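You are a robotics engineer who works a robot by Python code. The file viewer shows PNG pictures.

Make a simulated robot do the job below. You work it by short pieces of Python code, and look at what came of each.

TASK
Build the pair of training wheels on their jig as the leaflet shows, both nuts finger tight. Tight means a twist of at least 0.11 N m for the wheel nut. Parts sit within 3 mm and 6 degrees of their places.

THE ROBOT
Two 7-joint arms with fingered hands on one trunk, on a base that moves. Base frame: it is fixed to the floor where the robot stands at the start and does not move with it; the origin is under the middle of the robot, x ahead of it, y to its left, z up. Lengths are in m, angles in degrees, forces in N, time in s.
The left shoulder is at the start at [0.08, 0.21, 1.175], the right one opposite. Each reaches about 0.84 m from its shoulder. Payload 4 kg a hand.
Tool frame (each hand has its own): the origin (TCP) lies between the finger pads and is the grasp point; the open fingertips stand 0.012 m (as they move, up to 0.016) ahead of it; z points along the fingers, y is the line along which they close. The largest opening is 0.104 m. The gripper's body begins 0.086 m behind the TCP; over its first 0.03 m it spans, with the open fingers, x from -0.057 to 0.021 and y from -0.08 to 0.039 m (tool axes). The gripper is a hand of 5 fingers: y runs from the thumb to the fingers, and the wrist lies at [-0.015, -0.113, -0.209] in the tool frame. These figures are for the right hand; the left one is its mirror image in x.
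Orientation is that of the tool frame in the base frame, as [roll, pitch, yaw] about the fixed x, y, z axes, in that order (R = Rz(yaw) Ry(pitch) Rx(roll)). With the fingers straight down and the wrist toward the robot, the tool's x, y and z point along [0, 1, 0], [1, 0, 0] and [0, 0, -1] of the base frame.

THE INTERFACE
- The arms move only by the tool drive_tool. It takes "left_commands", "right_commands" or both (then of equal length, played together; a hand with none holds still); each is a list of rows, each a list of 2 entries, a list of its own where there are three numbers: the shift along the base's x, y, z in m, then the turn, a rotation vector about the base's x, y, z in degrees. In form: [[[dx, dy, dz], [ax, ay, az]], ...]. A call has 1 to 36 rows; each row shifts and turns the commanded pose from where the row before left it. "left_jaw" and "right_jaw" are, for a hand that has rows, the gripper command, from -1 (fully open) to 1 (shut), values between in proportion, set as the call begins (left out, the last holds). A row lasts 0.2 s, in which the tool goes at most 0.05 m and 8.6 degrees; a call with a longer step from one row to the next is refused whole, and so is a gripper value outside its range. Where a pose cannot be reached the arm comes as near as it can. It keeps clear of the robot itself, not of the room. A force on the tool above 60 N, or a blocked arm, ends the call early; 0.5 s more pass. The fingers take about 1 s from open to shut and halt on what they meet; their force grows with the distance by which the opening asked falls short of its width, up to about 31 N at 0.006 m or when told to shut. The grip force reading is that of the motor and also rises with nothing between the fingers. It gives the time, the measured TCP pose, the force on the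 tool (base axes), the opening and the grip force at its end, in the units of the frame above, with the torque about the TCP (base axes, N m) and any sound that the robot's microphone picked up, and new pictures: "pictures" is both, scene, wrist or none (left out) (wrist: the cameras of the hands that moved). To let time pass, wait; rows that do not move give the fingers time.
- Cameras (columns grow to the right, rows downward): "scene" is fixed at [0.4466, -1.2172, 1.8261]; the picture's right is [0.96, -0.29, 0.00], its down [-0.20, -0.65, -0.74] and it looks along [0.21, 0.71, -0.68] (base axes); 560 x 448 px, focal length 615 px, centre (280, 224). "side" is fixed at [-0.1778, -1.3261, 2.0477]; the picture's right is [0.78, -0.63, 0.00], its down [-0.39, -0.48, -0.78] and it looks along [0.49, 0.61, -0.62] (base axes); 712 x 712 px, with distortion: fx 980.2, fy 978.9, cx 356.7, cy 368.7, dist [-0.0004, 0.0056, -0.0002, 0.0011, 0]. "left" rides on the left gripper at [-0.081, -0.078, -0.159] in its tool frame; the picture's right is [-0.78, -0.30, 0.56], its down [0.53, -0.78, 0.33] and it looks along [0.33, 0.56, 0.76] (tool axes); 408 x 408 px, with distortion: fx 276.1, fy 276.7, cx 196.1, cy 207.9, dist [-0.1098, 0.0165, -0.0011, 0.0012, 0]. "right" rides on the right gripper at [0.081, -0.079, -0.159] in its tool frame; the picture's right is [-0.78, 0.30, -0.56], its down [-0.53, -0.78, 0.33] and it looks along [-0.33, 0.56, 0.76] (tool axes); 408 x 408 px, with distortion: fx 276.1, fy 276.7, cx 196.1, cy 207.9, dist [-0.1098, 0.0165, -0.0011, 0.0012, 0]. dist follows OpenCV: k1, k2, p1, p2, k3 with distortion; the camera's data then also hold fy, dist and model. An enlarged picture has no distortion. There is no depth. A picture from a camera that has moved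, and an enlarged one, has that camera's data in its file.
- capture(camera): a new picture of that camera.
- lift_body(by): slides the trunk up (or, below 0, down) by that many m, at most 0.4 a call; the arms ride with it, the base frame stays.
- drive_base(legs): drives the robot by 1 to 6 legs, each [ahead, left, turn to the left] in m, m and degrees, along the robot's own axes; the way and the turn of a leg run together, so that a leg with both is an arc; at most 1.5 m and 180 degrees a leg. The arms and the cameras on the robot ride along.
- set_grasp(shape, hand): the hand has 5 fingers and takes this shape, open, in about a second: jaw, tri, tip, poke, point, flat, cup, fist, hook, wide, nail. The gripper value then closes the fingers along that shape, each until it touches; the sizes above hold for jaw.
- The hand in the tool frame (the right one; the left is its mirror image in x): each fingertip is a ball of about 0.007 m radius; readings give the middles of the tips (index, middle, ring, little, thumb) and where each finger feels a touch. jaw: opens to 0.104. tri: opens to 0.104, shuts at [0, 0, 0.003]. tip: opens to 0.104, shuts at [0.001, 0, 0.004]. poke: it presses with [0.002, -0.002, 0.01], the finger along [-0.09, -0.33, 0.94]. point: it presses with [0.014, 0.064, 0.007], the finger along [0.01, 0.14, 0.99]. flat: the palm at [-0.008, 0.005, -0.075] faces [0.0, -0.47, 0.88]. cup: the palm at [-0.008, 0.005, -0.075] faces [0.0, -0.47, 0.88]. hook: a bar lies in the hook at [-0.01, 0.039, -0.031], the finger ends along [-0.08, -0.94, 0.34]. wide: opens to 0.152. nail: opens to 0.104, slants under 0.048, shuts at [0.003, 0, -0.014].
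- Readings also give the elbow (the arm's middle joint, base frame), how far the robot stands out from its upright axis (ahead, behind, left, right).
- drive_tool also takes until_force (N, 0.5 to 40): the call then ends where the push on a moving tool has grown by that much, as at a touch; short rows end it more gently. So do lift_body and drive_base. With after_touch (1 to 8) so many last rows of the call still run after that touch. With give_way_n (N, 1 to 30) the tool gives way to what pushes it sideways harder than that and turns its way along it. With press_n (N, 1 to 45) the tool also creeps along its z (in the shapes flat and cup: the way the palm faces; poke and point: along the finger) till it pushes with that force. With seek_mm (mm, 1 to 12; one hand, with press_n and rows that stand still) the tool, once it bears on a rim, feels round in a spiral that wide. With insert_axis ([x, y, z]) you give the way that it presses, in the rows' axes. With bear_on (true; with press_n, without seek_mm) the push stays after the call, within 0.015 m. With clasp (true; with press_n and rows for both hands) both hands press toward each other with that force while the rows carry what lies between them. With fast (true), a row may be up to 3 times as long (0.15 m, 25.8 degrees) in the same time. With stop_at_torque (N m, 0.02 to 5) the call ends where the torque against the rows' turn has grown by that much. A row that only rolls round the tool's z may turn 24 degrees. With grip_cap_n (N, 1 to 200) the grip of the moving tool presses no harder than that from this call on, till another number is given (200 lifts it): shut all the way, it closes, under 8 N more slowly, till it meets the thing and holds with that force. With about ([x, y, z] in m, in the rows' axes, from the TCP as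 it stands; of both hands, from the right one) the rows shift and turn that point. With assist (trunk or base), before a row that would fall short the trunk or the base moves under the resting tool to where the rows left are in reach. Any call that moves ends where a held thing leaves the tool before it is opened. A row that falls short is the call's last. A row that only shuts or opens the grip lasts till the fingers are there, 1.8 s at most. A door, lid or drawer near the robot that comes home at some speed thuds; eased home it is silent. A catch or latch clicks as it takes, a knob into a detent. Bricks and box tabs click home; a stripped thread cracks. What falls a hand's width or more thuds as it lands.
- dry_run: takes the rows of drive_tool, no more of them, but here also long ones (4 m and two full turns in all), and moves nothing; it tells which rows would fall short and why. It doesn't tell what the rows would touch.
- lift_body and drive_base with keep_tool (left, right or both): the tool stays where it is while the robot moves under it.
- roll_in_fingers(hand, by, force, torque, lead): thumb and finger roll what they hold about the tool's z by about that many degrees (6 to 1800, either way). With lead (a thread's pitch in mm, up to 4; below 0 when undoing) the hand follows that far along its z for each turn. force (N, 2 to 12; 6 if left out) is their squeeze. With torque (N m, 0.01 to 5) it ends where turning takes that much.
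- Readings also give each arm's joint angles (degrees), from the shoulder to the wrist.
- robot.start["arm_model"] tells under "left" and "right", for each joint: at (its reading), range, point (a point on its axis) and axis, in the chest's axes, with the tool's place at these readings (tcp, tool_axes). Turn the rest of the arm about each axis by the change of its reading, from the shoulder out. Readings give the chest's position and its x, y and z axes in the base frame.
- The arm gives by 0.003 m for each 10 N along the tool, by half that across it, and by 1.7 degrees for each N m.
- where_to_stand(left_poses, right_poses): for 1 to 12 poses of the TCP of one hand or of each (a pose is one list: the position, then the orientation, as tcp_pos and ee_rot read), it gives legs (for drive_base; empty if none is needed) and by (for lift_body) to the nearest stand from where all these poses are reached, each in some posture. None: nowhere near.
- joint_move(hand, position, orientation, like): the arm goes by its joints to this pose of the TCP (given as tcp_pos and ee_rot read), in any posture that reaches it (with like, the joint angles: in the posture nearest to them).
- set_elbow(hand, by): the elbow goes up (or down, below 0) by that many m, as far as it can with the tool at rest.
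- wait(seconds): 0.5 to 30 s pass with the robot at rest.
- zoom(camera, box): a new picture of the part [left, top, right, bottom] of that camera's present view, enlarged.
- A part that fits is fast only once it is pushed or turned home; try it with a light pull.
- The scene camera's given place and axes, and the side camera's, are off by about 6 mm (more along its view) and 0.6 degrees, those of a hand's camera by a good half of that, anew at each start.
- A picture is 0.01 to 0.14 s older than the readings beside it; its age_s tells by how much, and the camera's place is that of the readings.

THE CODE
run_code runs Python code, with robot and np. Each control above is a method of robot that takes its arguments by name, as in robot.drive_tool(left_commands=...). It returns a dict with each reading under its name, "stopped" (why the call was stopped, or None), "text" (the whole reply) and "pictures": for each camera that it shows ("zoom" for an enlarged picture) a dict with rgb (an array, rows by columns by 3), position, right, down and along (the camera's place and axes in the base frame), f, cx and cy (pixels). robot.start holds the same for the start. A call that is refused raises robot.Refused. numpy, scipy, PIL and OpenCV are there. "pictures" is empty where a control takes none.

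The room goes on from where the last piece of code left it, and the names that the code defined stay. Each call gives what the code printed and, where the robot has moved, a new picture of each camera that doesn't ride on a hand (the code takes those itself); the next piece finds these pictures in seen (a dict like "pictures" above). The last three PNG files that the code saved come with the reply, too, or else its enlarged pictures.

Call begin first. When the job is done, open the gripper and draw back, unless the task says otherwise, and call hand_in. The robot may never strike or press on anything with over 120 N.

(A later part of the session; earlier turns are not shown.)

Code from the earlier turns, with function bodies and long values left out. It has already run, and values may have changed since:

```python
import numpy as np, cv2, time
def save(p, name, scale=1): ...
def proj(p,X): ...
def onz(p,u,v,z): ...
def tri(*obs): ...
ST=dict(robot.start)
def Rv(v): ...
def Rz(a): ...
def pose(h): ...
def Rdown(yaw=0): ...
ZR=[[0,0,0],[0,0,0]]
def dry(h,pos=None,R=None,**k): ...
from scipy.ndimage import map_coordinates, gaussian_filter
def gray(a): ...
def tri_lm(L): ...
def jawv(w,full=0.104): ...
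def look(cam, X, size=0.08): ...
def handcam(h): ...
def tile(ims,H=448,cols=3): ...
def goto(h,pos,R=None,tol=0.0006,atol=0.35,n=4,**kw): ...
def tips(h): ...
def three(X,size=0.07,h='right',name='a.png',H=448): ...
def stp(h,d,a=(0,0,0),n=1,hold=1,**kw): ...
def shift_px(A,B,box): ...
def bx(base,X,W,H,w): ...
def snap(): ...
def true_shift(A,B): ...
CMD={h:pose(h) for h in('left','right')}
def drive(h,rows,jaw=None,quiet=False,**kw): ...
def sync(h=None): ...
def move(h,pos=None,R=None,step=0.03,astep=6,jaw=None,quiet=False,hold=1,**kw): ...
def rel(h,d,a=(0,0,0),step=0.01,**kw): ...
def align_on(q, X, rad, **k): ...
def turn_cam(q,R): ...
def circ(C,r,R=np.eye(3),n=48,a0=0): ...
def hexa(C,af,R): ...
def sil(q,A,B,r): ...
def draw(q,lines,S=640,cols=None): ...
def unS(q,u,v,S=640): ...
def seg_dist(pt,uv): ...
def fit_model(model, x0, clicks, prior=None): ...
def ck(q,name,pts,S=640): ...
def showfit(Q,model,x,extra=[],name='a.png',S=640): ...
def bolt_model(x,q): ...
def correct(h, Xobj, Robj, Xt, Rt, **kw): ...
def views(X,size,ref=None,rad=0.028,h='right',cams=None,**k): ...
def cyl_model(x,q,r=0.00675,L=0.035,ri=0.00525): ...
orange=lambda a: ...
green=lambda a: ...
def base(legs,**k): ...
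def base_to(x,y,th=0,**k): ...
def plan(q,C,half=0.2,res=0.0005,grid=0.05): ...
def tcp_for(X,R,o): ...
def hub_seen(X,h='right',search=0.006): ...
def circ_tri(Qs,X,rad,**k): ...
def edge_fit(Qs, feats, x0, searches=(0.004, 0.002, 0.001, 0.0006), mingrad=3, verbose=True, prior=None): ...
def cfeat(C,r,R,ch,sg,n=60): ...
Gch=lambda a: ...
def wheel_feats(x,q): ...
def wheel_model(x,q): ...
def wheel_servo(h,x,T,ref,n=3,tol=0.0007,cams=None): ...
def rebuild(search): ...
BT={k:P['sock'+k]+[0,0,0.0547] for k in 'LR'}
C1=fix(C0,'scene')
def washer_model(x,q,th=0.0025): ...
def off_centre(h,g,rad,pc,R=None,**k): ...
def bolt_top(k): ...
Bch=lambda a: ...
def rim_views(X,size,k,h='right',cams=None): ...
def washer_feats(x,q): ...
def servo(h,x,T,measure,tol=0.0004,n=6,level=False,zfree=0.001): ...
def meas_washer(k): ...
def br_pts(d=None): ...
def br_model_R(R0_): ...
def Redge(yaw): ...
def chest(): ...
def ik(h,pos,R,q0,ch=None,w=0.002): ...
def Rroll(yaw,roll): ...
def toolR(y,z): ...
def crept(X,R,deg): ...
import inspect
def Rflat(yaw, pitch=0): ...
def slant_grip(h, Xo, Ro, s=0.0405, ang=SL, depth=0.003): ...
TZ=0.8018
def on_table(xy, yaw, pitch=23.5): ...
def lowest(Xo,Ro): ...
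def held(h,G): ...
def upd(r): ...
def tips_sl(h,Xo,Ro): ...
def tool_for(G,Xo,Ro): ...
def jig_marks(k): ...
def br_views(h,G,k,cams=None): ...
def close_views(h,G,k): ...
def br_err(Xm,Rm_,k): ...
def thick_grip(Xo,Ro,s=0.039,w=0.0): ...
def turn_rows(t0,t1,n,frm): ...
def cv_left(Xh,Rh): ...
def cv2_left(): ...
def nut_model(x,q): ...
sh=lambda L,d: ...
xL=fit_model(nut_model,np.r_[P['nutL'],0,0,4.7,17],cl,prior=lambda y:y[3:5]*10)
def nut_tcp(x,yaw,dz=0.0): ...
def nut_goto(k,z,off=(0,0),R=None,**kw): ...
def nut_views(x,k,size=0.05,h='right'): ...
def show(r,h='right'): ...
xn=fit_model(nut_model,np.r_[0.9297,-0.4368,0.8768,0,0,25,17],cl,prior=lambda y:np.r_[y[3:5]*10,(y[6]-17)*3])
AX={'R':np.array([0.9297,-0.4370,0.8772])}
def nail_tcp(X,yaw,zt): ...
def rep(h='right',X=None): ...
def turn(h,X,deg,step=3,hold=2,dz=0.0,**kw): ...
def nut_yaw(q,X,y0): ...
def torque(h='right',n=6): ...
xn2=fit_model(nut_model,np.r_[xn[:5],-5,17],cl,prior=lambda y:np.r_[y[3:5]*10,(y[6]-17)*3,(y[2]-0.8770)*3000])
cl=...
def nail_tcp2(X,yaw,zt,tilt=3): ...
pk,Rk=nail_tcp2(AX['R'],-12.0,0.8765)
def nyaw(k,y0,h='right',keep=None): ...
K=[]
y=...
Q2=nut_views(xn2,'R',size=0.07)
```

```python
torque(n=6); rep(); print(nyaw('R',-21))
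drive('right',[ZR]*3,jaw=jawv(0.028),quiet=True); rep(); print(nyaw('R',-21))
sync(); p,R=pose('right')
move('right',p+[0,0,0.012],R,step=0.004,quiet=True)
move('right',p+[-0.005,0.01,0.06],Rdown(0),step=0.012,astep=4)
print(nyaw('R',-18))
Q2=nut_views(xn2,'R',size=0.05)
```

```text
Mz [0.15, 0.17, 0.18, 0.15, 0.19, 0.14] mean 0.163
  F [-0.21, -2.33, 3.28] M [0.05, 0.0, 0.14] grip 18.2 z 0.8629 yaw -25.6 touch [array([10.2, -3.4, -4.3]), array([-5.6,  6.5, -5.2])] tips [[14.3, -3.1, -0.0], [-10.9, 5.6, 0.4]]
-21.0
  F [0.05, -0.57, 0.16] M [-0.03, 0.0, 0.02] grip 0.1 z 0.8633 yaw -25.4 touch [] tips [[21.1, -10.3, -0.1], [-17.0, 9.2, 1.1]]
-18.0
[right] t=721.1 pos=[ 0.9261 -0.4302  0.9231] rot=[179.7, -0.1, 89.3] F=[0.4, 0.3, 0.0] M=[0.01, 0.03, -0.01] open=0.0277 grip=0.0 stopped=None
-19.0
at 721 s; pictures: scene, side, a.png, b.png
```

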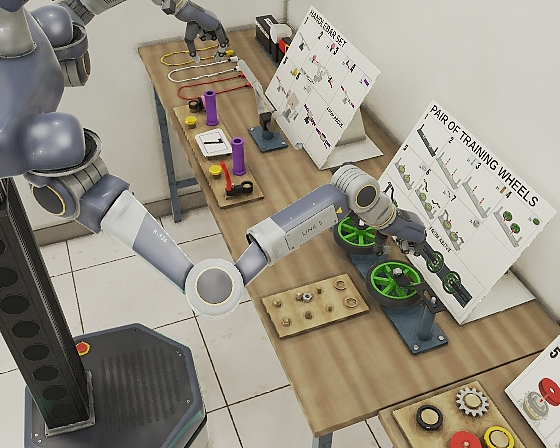

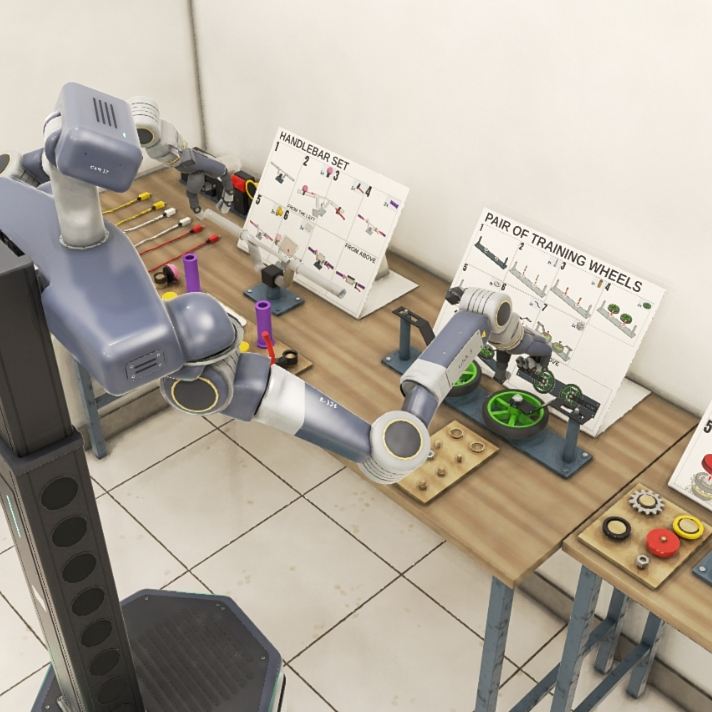

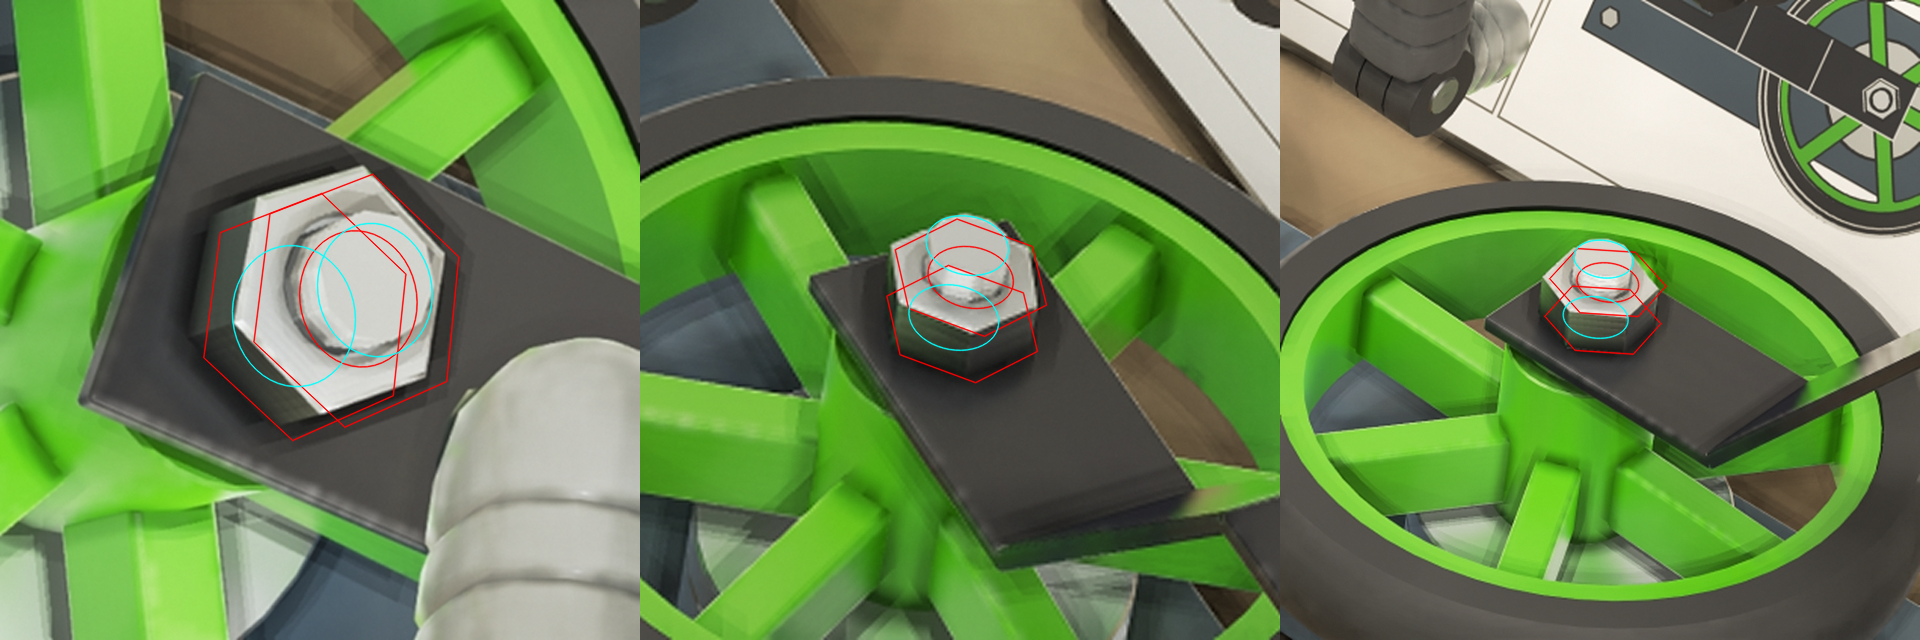

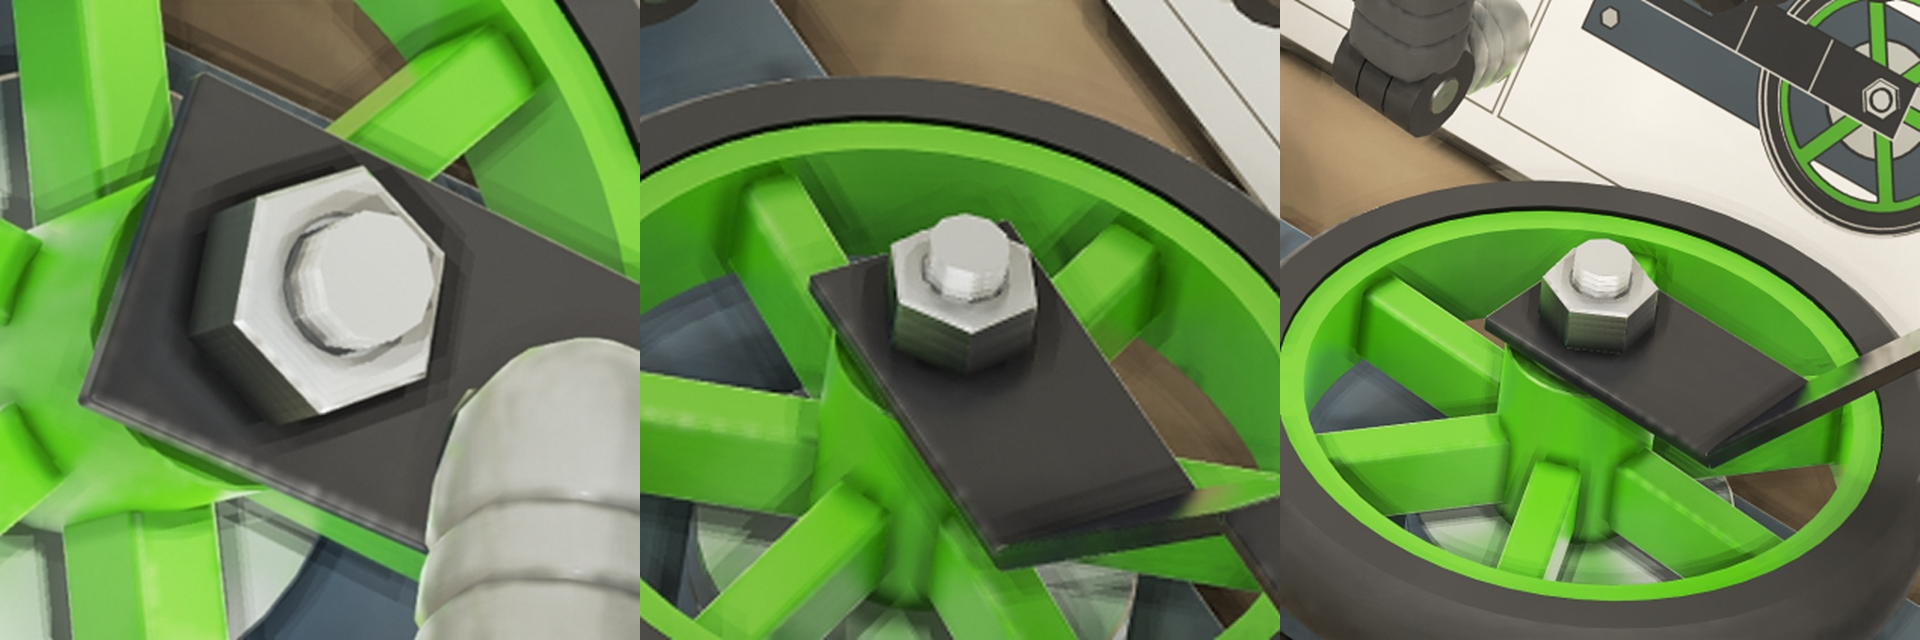

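```python
move('right',np.array([0.85,-0.42,0.95]),Rdown(10),step=0.03,quiet=True)
dry('right',np.array([0.746,-0.40,0.87]),Rdown(52))
move('right',np.array([0.746,-0.40,0.88]),Rdown(52),step=0.03,astep=7,jaw=jawv(0.027),grip_cap_n=6)
print(ST['right_joint angles'],ST['right_elbow'])
Q=[look(c,np.array([0.746,-0.405,0.815]),0.13) for c in('right','scene','side')]
def strip(yaw,X,L=0.05,w=0.008,z=0.8185):
    u=Rz(yaw)@[1,0,0]; v=Rz(yaw)@[0,1,0]; c=np.array([X[0],X[1],z]); return np.array([c+u*L+v*w,c-u*L+v*w,c-u*L-v*w,c+u*L-v*w,c+u*L+v*w])
save(np.hstack([draw(q,[strip(52,xL)]+nut_model(xL,q)['top']) for q in Q]),'a.png')
```

```text
every row is in reach
right fingertips at the last pose, as now bent (base frame): [[0.758, -0.381, 0.882], [0.751, -0.408, 0.916], [0.761, -0.421, 0.925], [0.77, -0.428, 0.931], [0.73, -0.415, 0.884]]
[right] t=724.1 pos=[ 0.7447 -0.398   0.8801] rot=[-180.0, 0.1, 141.6] F=[0.1, 0.1, 0.6] M=[-0.01, 0.01, -0.01] open=0.0268 grip=0.0 stopped=None
[67.9, 52.8, -70.0, 91.6, 75.1, -78.1, -39.8] [0.4149, -0.5651, 0.9902]
at 724 s; pictures: scene, side, a.png
```

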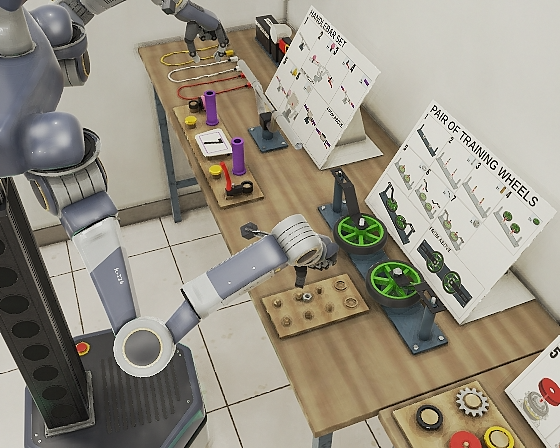

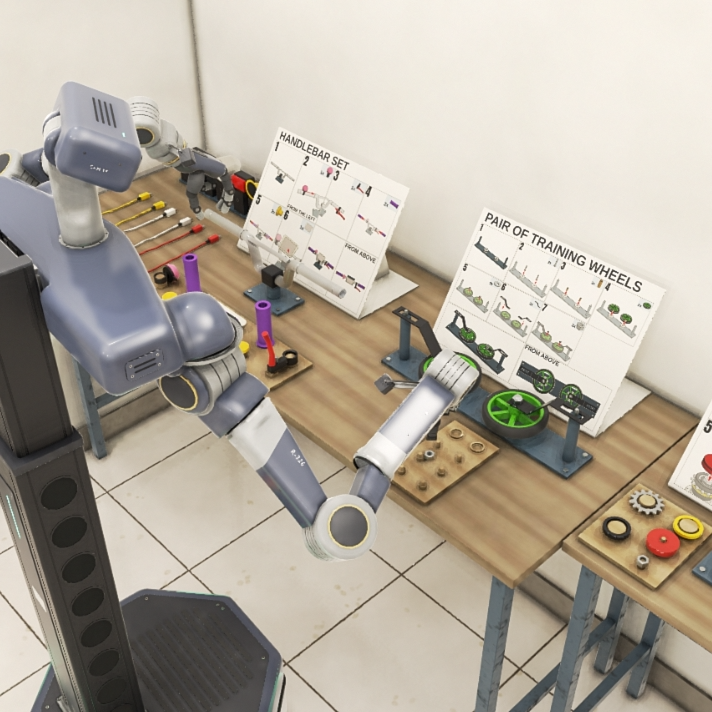

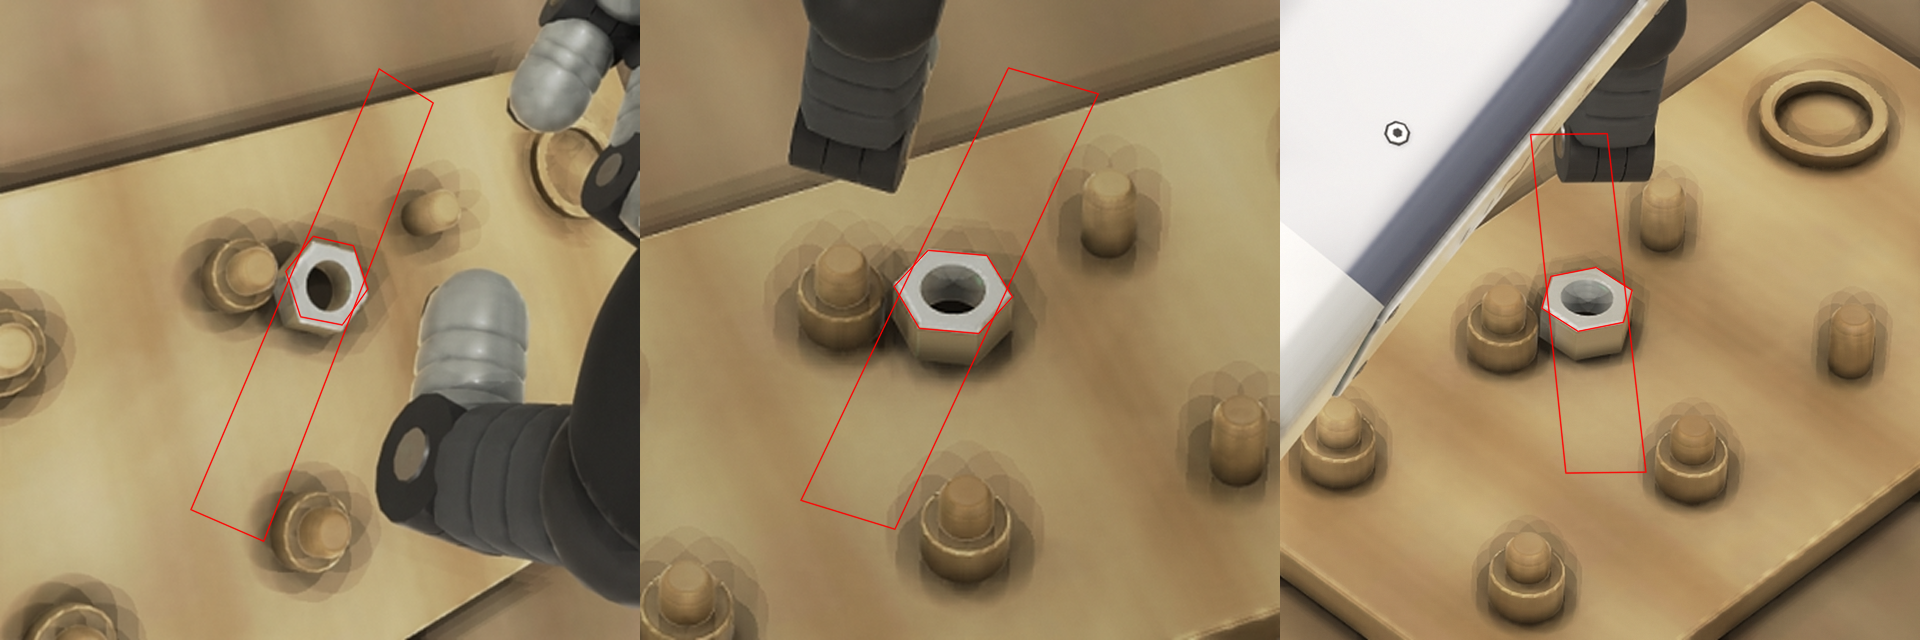

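```python
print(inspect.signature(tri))
def tri_clicks(L):
    A=np.zeros((3,3)); b=np.zeros(3)
    for q,u,v in L:
        q_,uu,vv=unS(q,u,v,640); d=q['along']+q['right']*(uu-q['cx'])/q['f']+q['down']*(vv-q['cy'])/q['f']; d/=np.linalg.norm(d)
        M=np.eye(3)-np.outer(d,d); A+=M; b+=M@q['position']
    return np.linalg.solve(A,b)
p,R=pose('right')
J=tri_clicks([(Q[0],410,455),(Q[2],1563-1280,151),(Q[1],796-640,135)]); print('thumb IP disc (camera side) in tool',(R.T@(J-p)*1000).round(1))
J2=tri_clicks([(Q[2],1650-1280,153),(Q[1],902-640,160)]); print('other side',(R.T@(J2-p)*1000).round(1))
print(ST['right_fingertips'])
for nm,a,b in (('peg',(1108,243),(1663,238)),('pedR',(965,545),(1691,472)),('pedL',(838,315),(1502,342)),('pinR top',(967,488),(1693,427))):
    print(nm,tri_clicks([(Q[1],a[0]-640,a[1]),(Q[2],b[0]-1280,b[1])]).round(4))
```

```text
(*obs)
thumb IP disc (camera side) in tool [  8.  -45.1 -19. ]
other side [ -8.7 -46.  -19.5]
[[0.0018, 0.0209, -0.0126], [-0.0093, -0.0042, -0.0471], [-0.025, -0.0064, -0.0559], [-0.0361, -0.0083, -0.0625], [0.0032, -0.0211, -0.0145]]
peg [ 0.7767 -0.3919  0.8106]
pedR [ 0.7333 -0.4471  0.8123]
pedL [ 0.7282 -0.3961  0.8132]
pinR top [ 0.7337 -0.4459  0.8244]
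at 724 s; pictures: none, as the robot has not moved
```

```python
print('peg top',tri_clicks([(Q[1],1108-640,182),(Q[2],1663-1280,189)]).round(4))
XN=np.array([0.7463,-0.4014,0.8186])
pk,Rk=nail_tcp2(XN,48.5,0.8185,tilt=1.5)
move('right',pk+[0,0,0.022],Rk,step=0.012,jaw=jawv(0.026),hold=2,quiet=True); rep(X=XN)
move('right',pk+[0,0,0.008],Rk,step=0.003,hold=0,until_force=2.5,quiet=True); rep(X=XN)
Q=[look(c,XN,0.09) for c in('right','scene','side')]
save(np.hstack([draw(q,nut_model(xL,q)['top']) for q in Q]),'a.png')
```

```text
peg top [ 0.7766 -0.3908  0.8242]
  F [-0.17, 0.36, -0.39] M [-0.01, -0.01, -0.02] grip 0.2 z 0.8254 yaw 48.2 touch [] tips [[13.4, 15.7, 19.9], [-15.7, -14.7, 20.7]]
  F [-0.17, 0.36, -0.39] M [-0.04, -0.03, 0.0] grip 0.0 z 0.8125 yaw 48.2 touch [] tips [[13.7, 15.2, 7.0], [-15.3, -15.2, 7.9]]
at 727 s; pictures: scene, side, a.png
```

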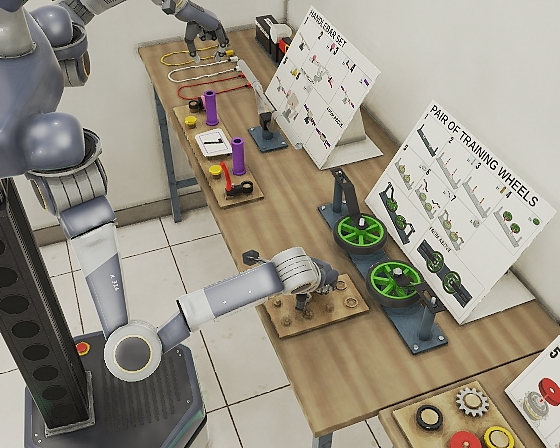

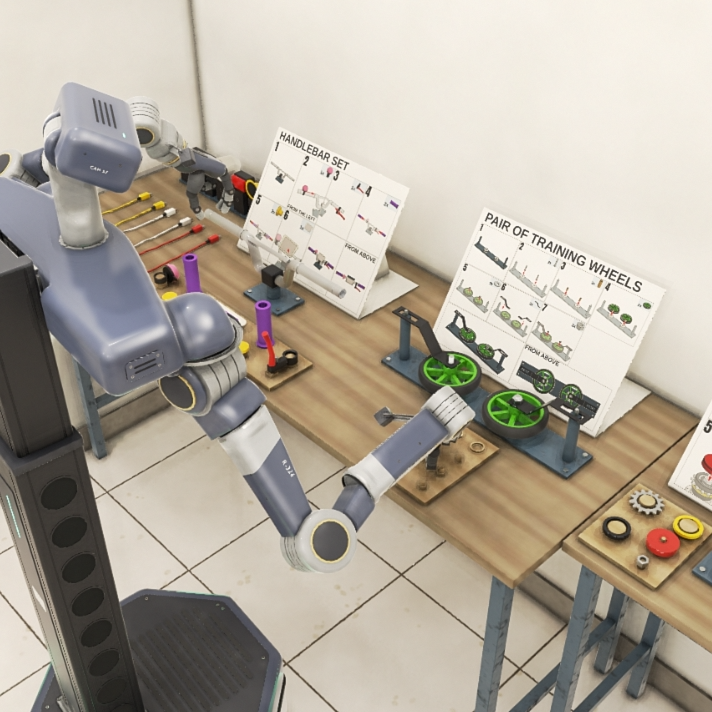

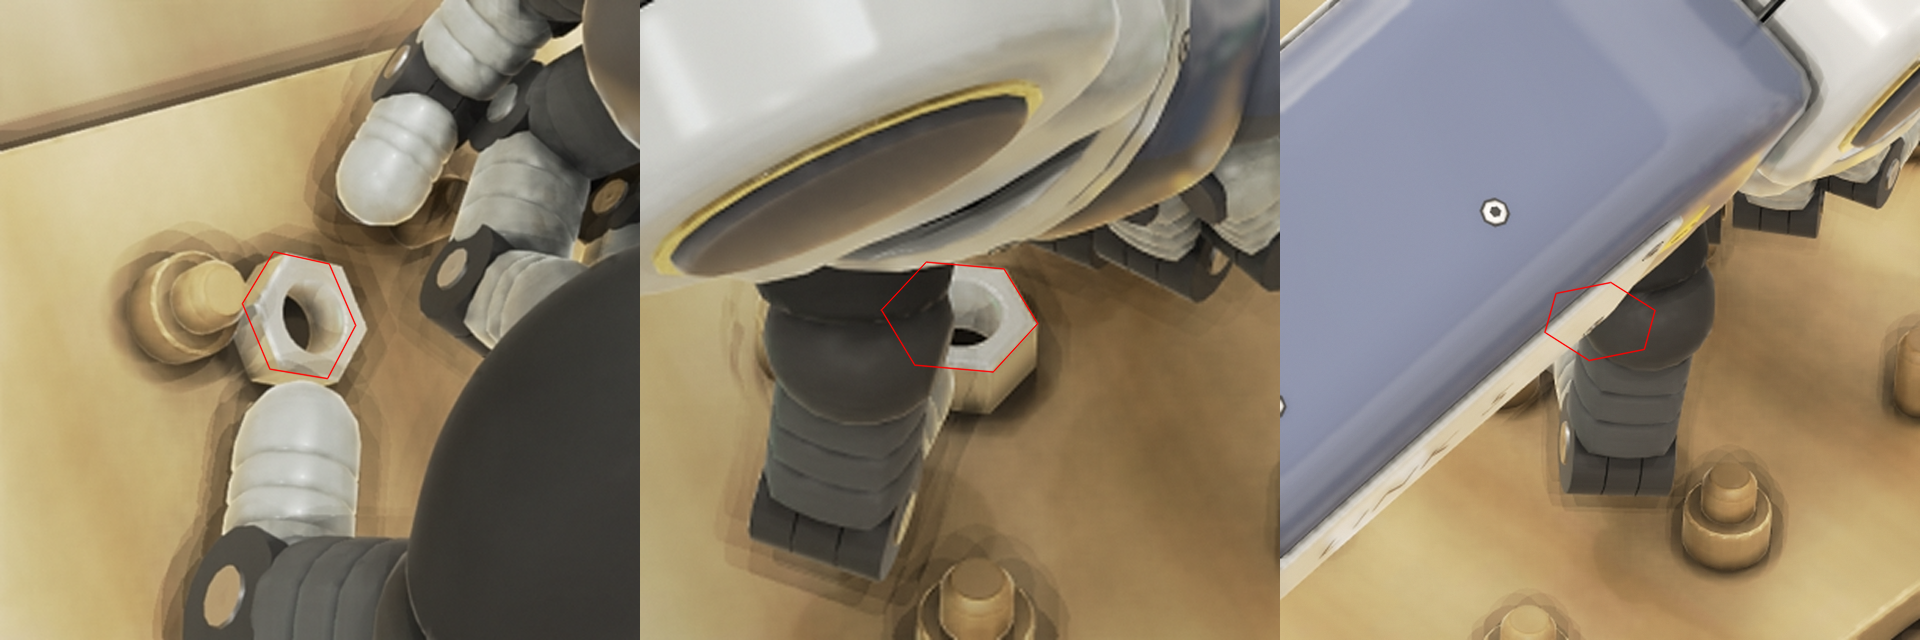

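```python
r=drive('right',[[[0.0001,-0.00003,-0.001],[0,0,0]]]*11,until_force=2.0,quiet=True); rep(X=XN)
r=drive('right',[ZR]*3,jaw=1,grip_cap_n=5,press_n=2,quiet=True); rep(X=XN)
Q=[look(c,XN,0.06) for c in('right','scene','side')]
save(np.hstack([draw(q,nut_model(xL,q)['top']) for q in Q]),'a.png')
```

```text
[right] t=729.8 pos=[ 0.7504 -0.4029  0.802 ] rot=[178.7, -0.1, 138.2] F=[0.3, -0.8, -0.3] M=[-0.01, 0.0, 0.01] open=0.0273 grip=0.1 stopped=stopped in row 11 (right hand): the force on the tool changed by as much as was asked; the commanded pose now lies on the row's line, as far along as the tool got
  F [-0.17, 0.36, -0.39] M [-0.01, 0.0, 0.01] grip 0.1 z 0.802 yaw 48.2 touch [array([-10.9, -17.1, -10. ])] tips [[16.2, 14.6, -1.9], [-10.7, -15.7, -2.1]]
  F [0.2, -0.1, 1.32] M [0.02, 0.01, 0.01] grip 4.8 z 0.8018 yaw 48.2 touch [array([ 7.5,  6.1, -7.2]), array([-4.9, -6.3, -2.9])] tips [[10.6, 10.2, -3.7], [-7.7, -11.2, -2.7]]
at 731 s; pictures: scene, side, a.png
```

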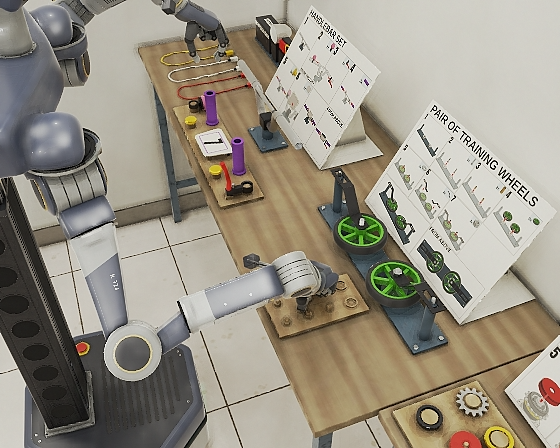

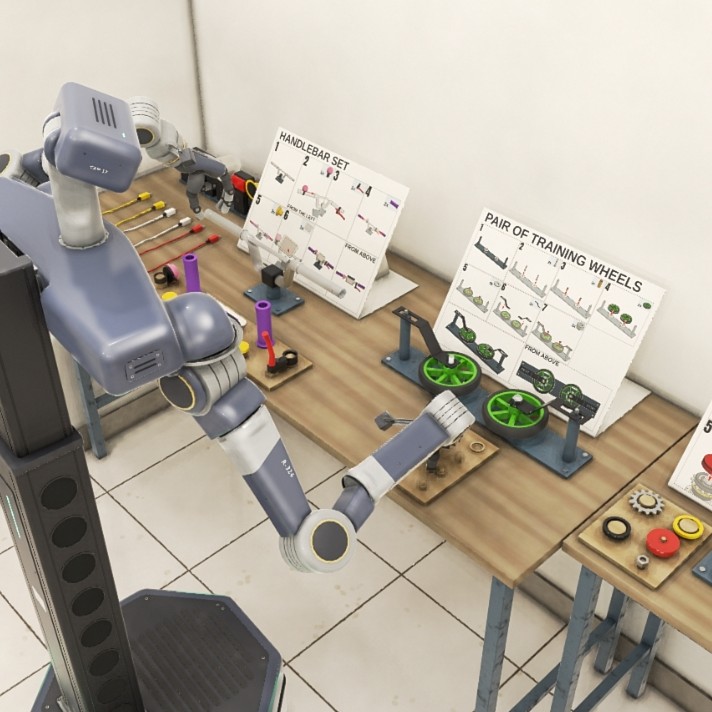

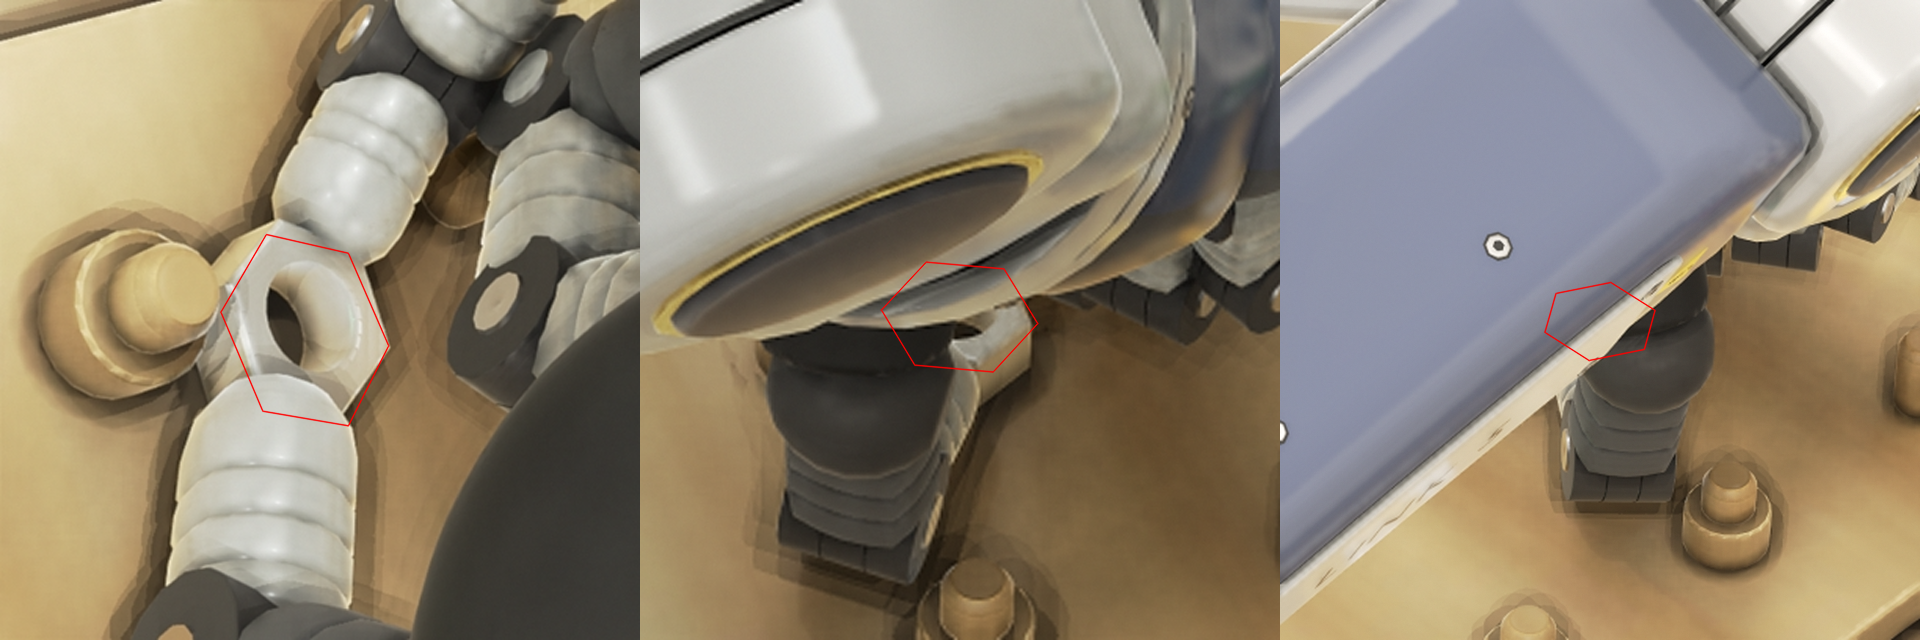

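```python
sync(); p,R=pose('right'); Gn=(R.T@(XN+[0.0008,0.0003,0]-p),R.T@Rz(57))
drive('right',[[[0.0002,-0.0001,0.002],[0,0,0]]]*3+[[[0,0,0.005],[0,0,0]]]*3+[ZR],quiet=True)
Xh,Rh=held('right',Gn); rep(X=Xh); x=np.r_[Xh,0,0,57]
Q=[look(c,Xh,0.05) for c in('right','scene','side')]
save(np.hstack([draw(q,sum(nut_model(x,q).values(),[])) for q in Q]),'a.png')
```

```text
F [0.2, -0.1, 1.32] M [0.03, -0.04, 0.0] grip 4.5 z 0.8228 yaw 48.2 touch [array([ 7.4,  4.7, -3.6]), array([-5.5, -6.7, -2.3])] tips [[9.8, 9.9, -3.7], [-8.5, -11.5, -2.7]]
at 733 s; pictures: scene, side, a.png
```

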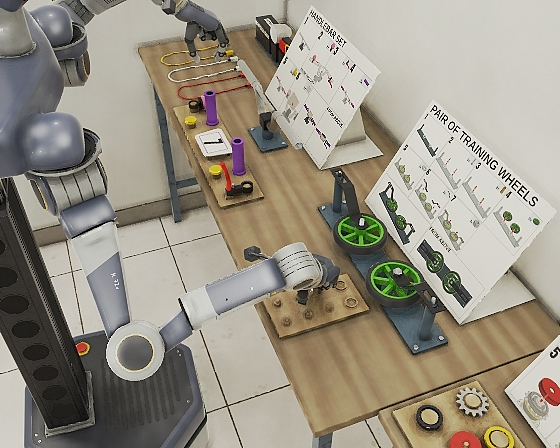

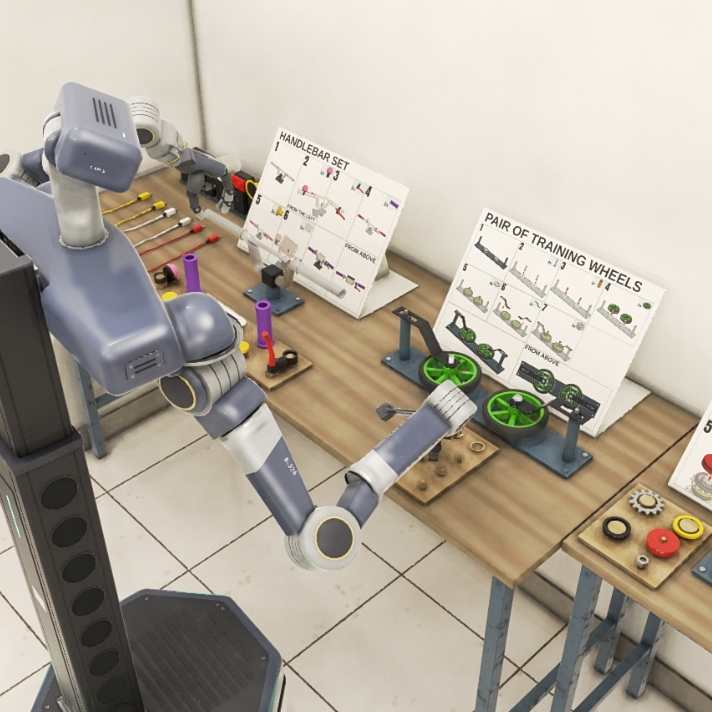

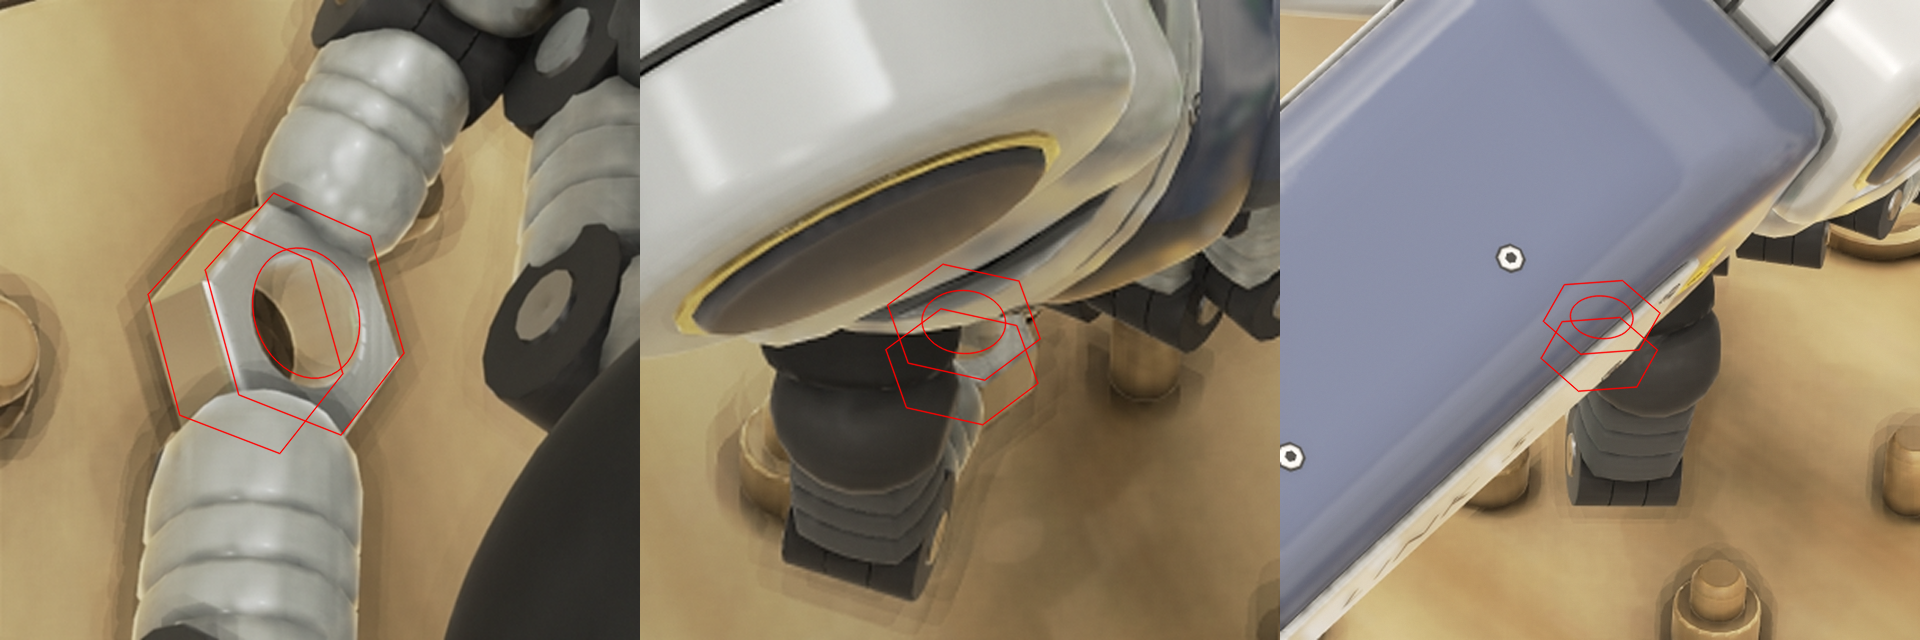

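```python
RN=Rz(-43.5)@CMD['right'][1]
move('right',np.array([0.79,-0.34,0.89]),Rz(-20)@CMD['right'][1],step=0.02,astep=6,quiet=True,hold=0)
nut_goto('L',0.915,step=0.022,astep=6,quiet=True); nut_goto('L',0.8945,step=0.007,hold=2)
Xh,Rh=held('right',Gn); rep(X=Xh); x=np.r_[Xh,0,0,13.5]; print(ST['right_joint angles'])
Q=nut_views(x,'L')
```

```text
[right] t=738.0 pos=[ 0.9169 -0.2769  0.8785] rot=[178.3, 0.1, 94.7] F=[0.9, 0.5, 0.2] M=[0.0, 0.0, 0.02] open=0.0129 grip=5.1 stopped=None
  F [0.19, 0.09, 0.11] M [0.0, 0.0, 0.02] grip 5.1 z 0.8785 yaw 4.7 touch [array([ 8.7, -1.5, -2.8]), array([-7.9, -0.6, -2.3])] tips [[13.3, 0.0, -2.9], [-14.0, -2.5, -2.8]]
[26.5, 59.6, -63.7, 69.7, 33.5, -66.2, 29.8]
at 738 s; pictures: scene, side, a.png, b.png
```

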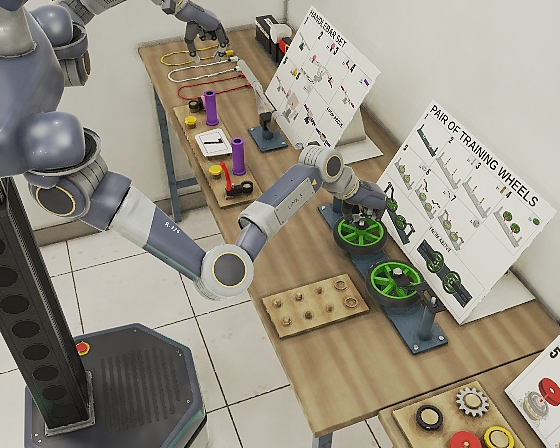

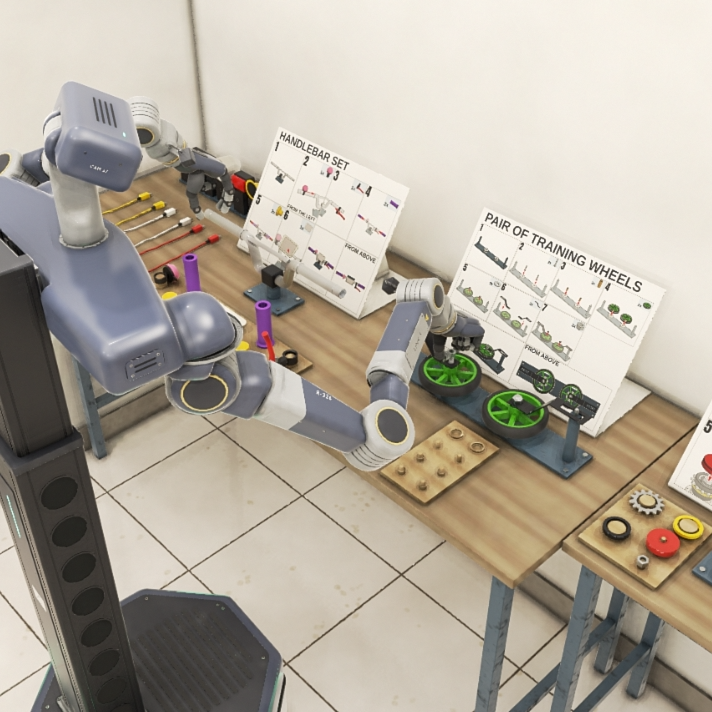

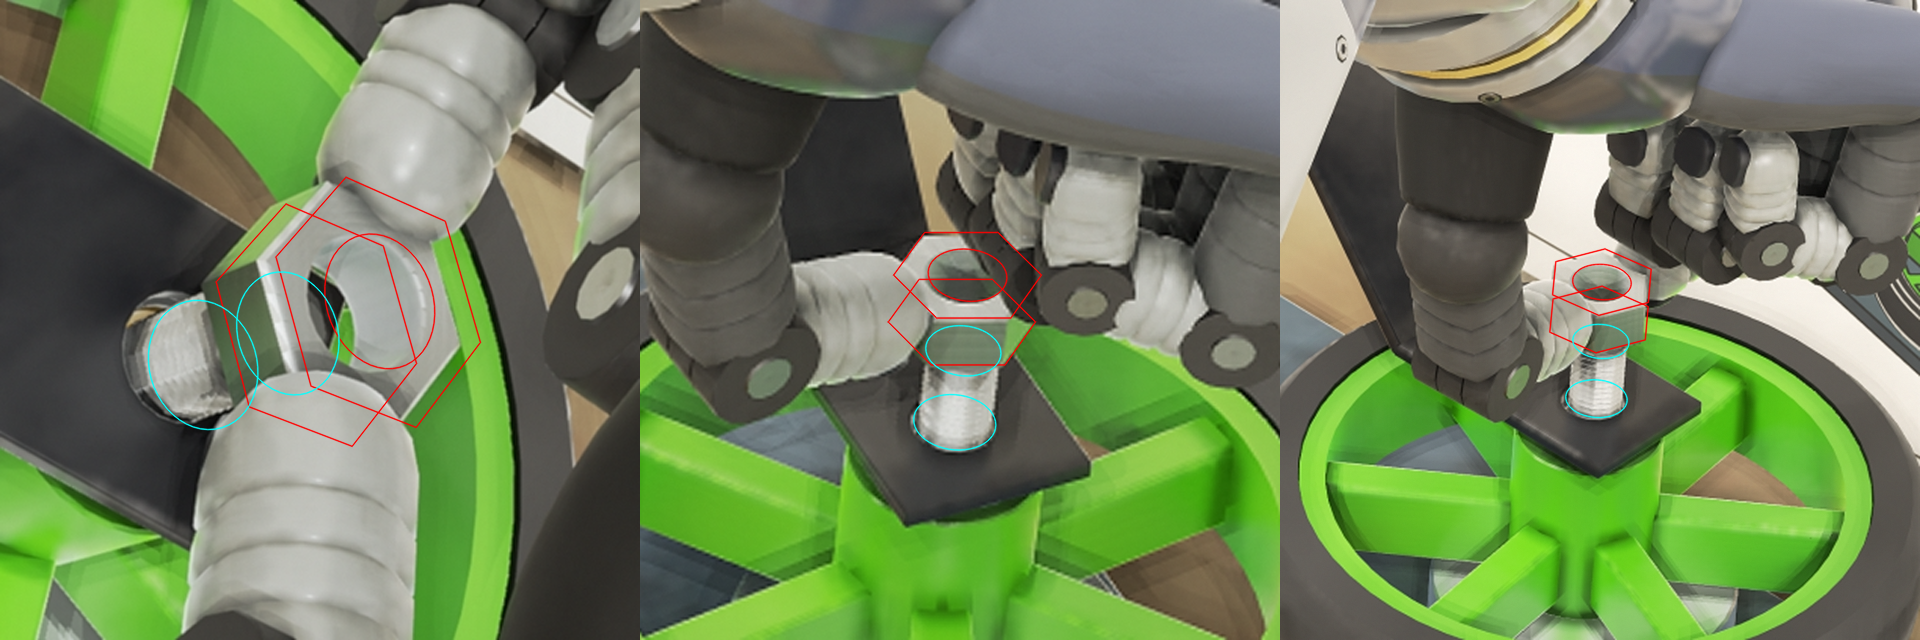

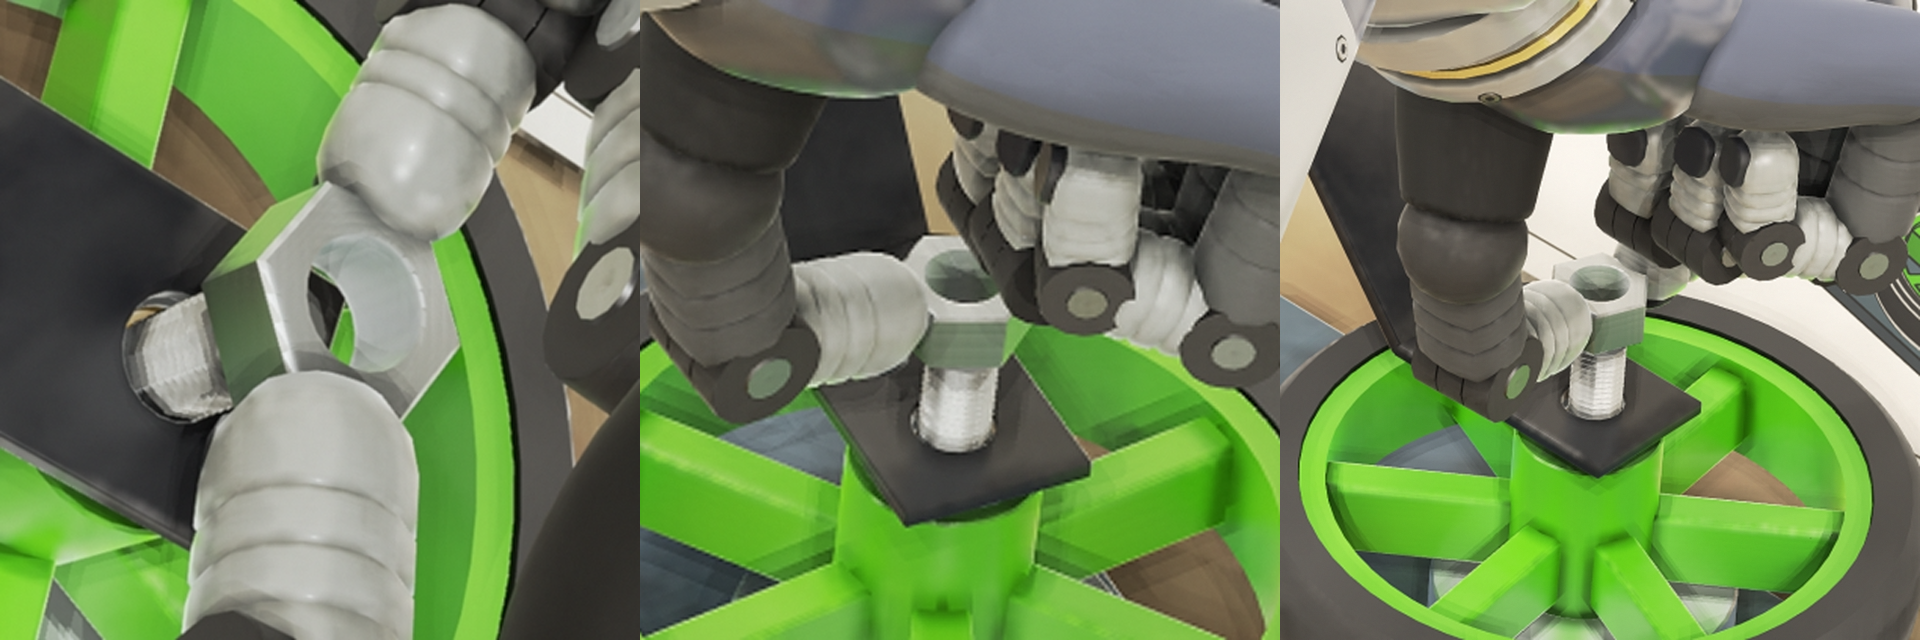

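```python
print(Xh-BT['L'])
cl=ck(Q[1],'hc*',[(962-640,276)])+ck(Q[1],'top*',sh([(924,236),(930,319),(1006,322)],640))+ck(Q[2],'hc*',[(1599-1280,283)])+ck(Q[2],'top*',sh([(1554,264),(1593,318),(1645,307)],1280))
xf=fit_model(nut_model,np.r_[Xh,0,0,13.5,17],cl,prior=lambda y:np.r_[y[3:5]*0.3,(y[6]-17)*3]); print(xf,xf[:3]-BT['L'])
# hand camera: shift it so that the bolt's foot matches, then read the nut's centre
q=Q[0]; foot=np.array([*BT['L'][:2],0.8685]); d=np.array(unS(q,186,358,640)[1:])-proj(q,foot)
u,v=np.array(unS(q,366,303,640)[1:])-d
for z in(xf[2]-0.0005,xf[2],xf[2]+0.0005): print(z,((onz(q,u,v,z)-BT['L'])*1000).round(2))
```

```text
[-0.0006  0.0003  0.0135]
rms mm 0.141 max 0.33
[ 0.9156 -0.2727  0.8946 -0.1669  0.0126 11.1598 17.0077] [-0.0009  0.0007  0.0128]
0.8940627475375104 [-0.43 -0.74 12.26]
0.8945627475375103 [-0.73 -0.48 12.76]
0.8950627475375103 [-1.03 -0.22 13.26]
at 738 s; pictures: none, as the robot has not moved
```

```python
drive('right',[[[0.0004,-0.0001,-0.001],[0,0,0]]]*2+[[[0,0,-0.0008],[0,0,0]]]*7,until_force=2.0)
Xh,Rh=held('right',Gn); rep(X=Xh); print(Xh-BT['L']); x=np.r_[Xh,0,0,11.5]
Q=nut_views(x,'L')
```

```text
[right] t=740.2 pos=[ 0.9179 -0.2765  0.8694] rot=[178.4, 0.0, 94.5] F=[0.2, -0.6, 0.3] M=[0.0, 0.0, -0.02] open=0.0129 grip=4.8 stopped=None
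  F [0.19, 0.09, 0.11] M [0.0, 0.0, -0.02] grip 4.8 z 0.8694 yaw 4.5 touch [array([ 8.6, -1.3, -4. ]), array([-9.4,  0.3, -1.8])] tips [[13.3, -0.0, -2.9], [-14.0, -2.5, -2.8]]
[0.0005 0.0007 0.0044]
at 740 s; pictures: scene, side, a.png, b.png
```

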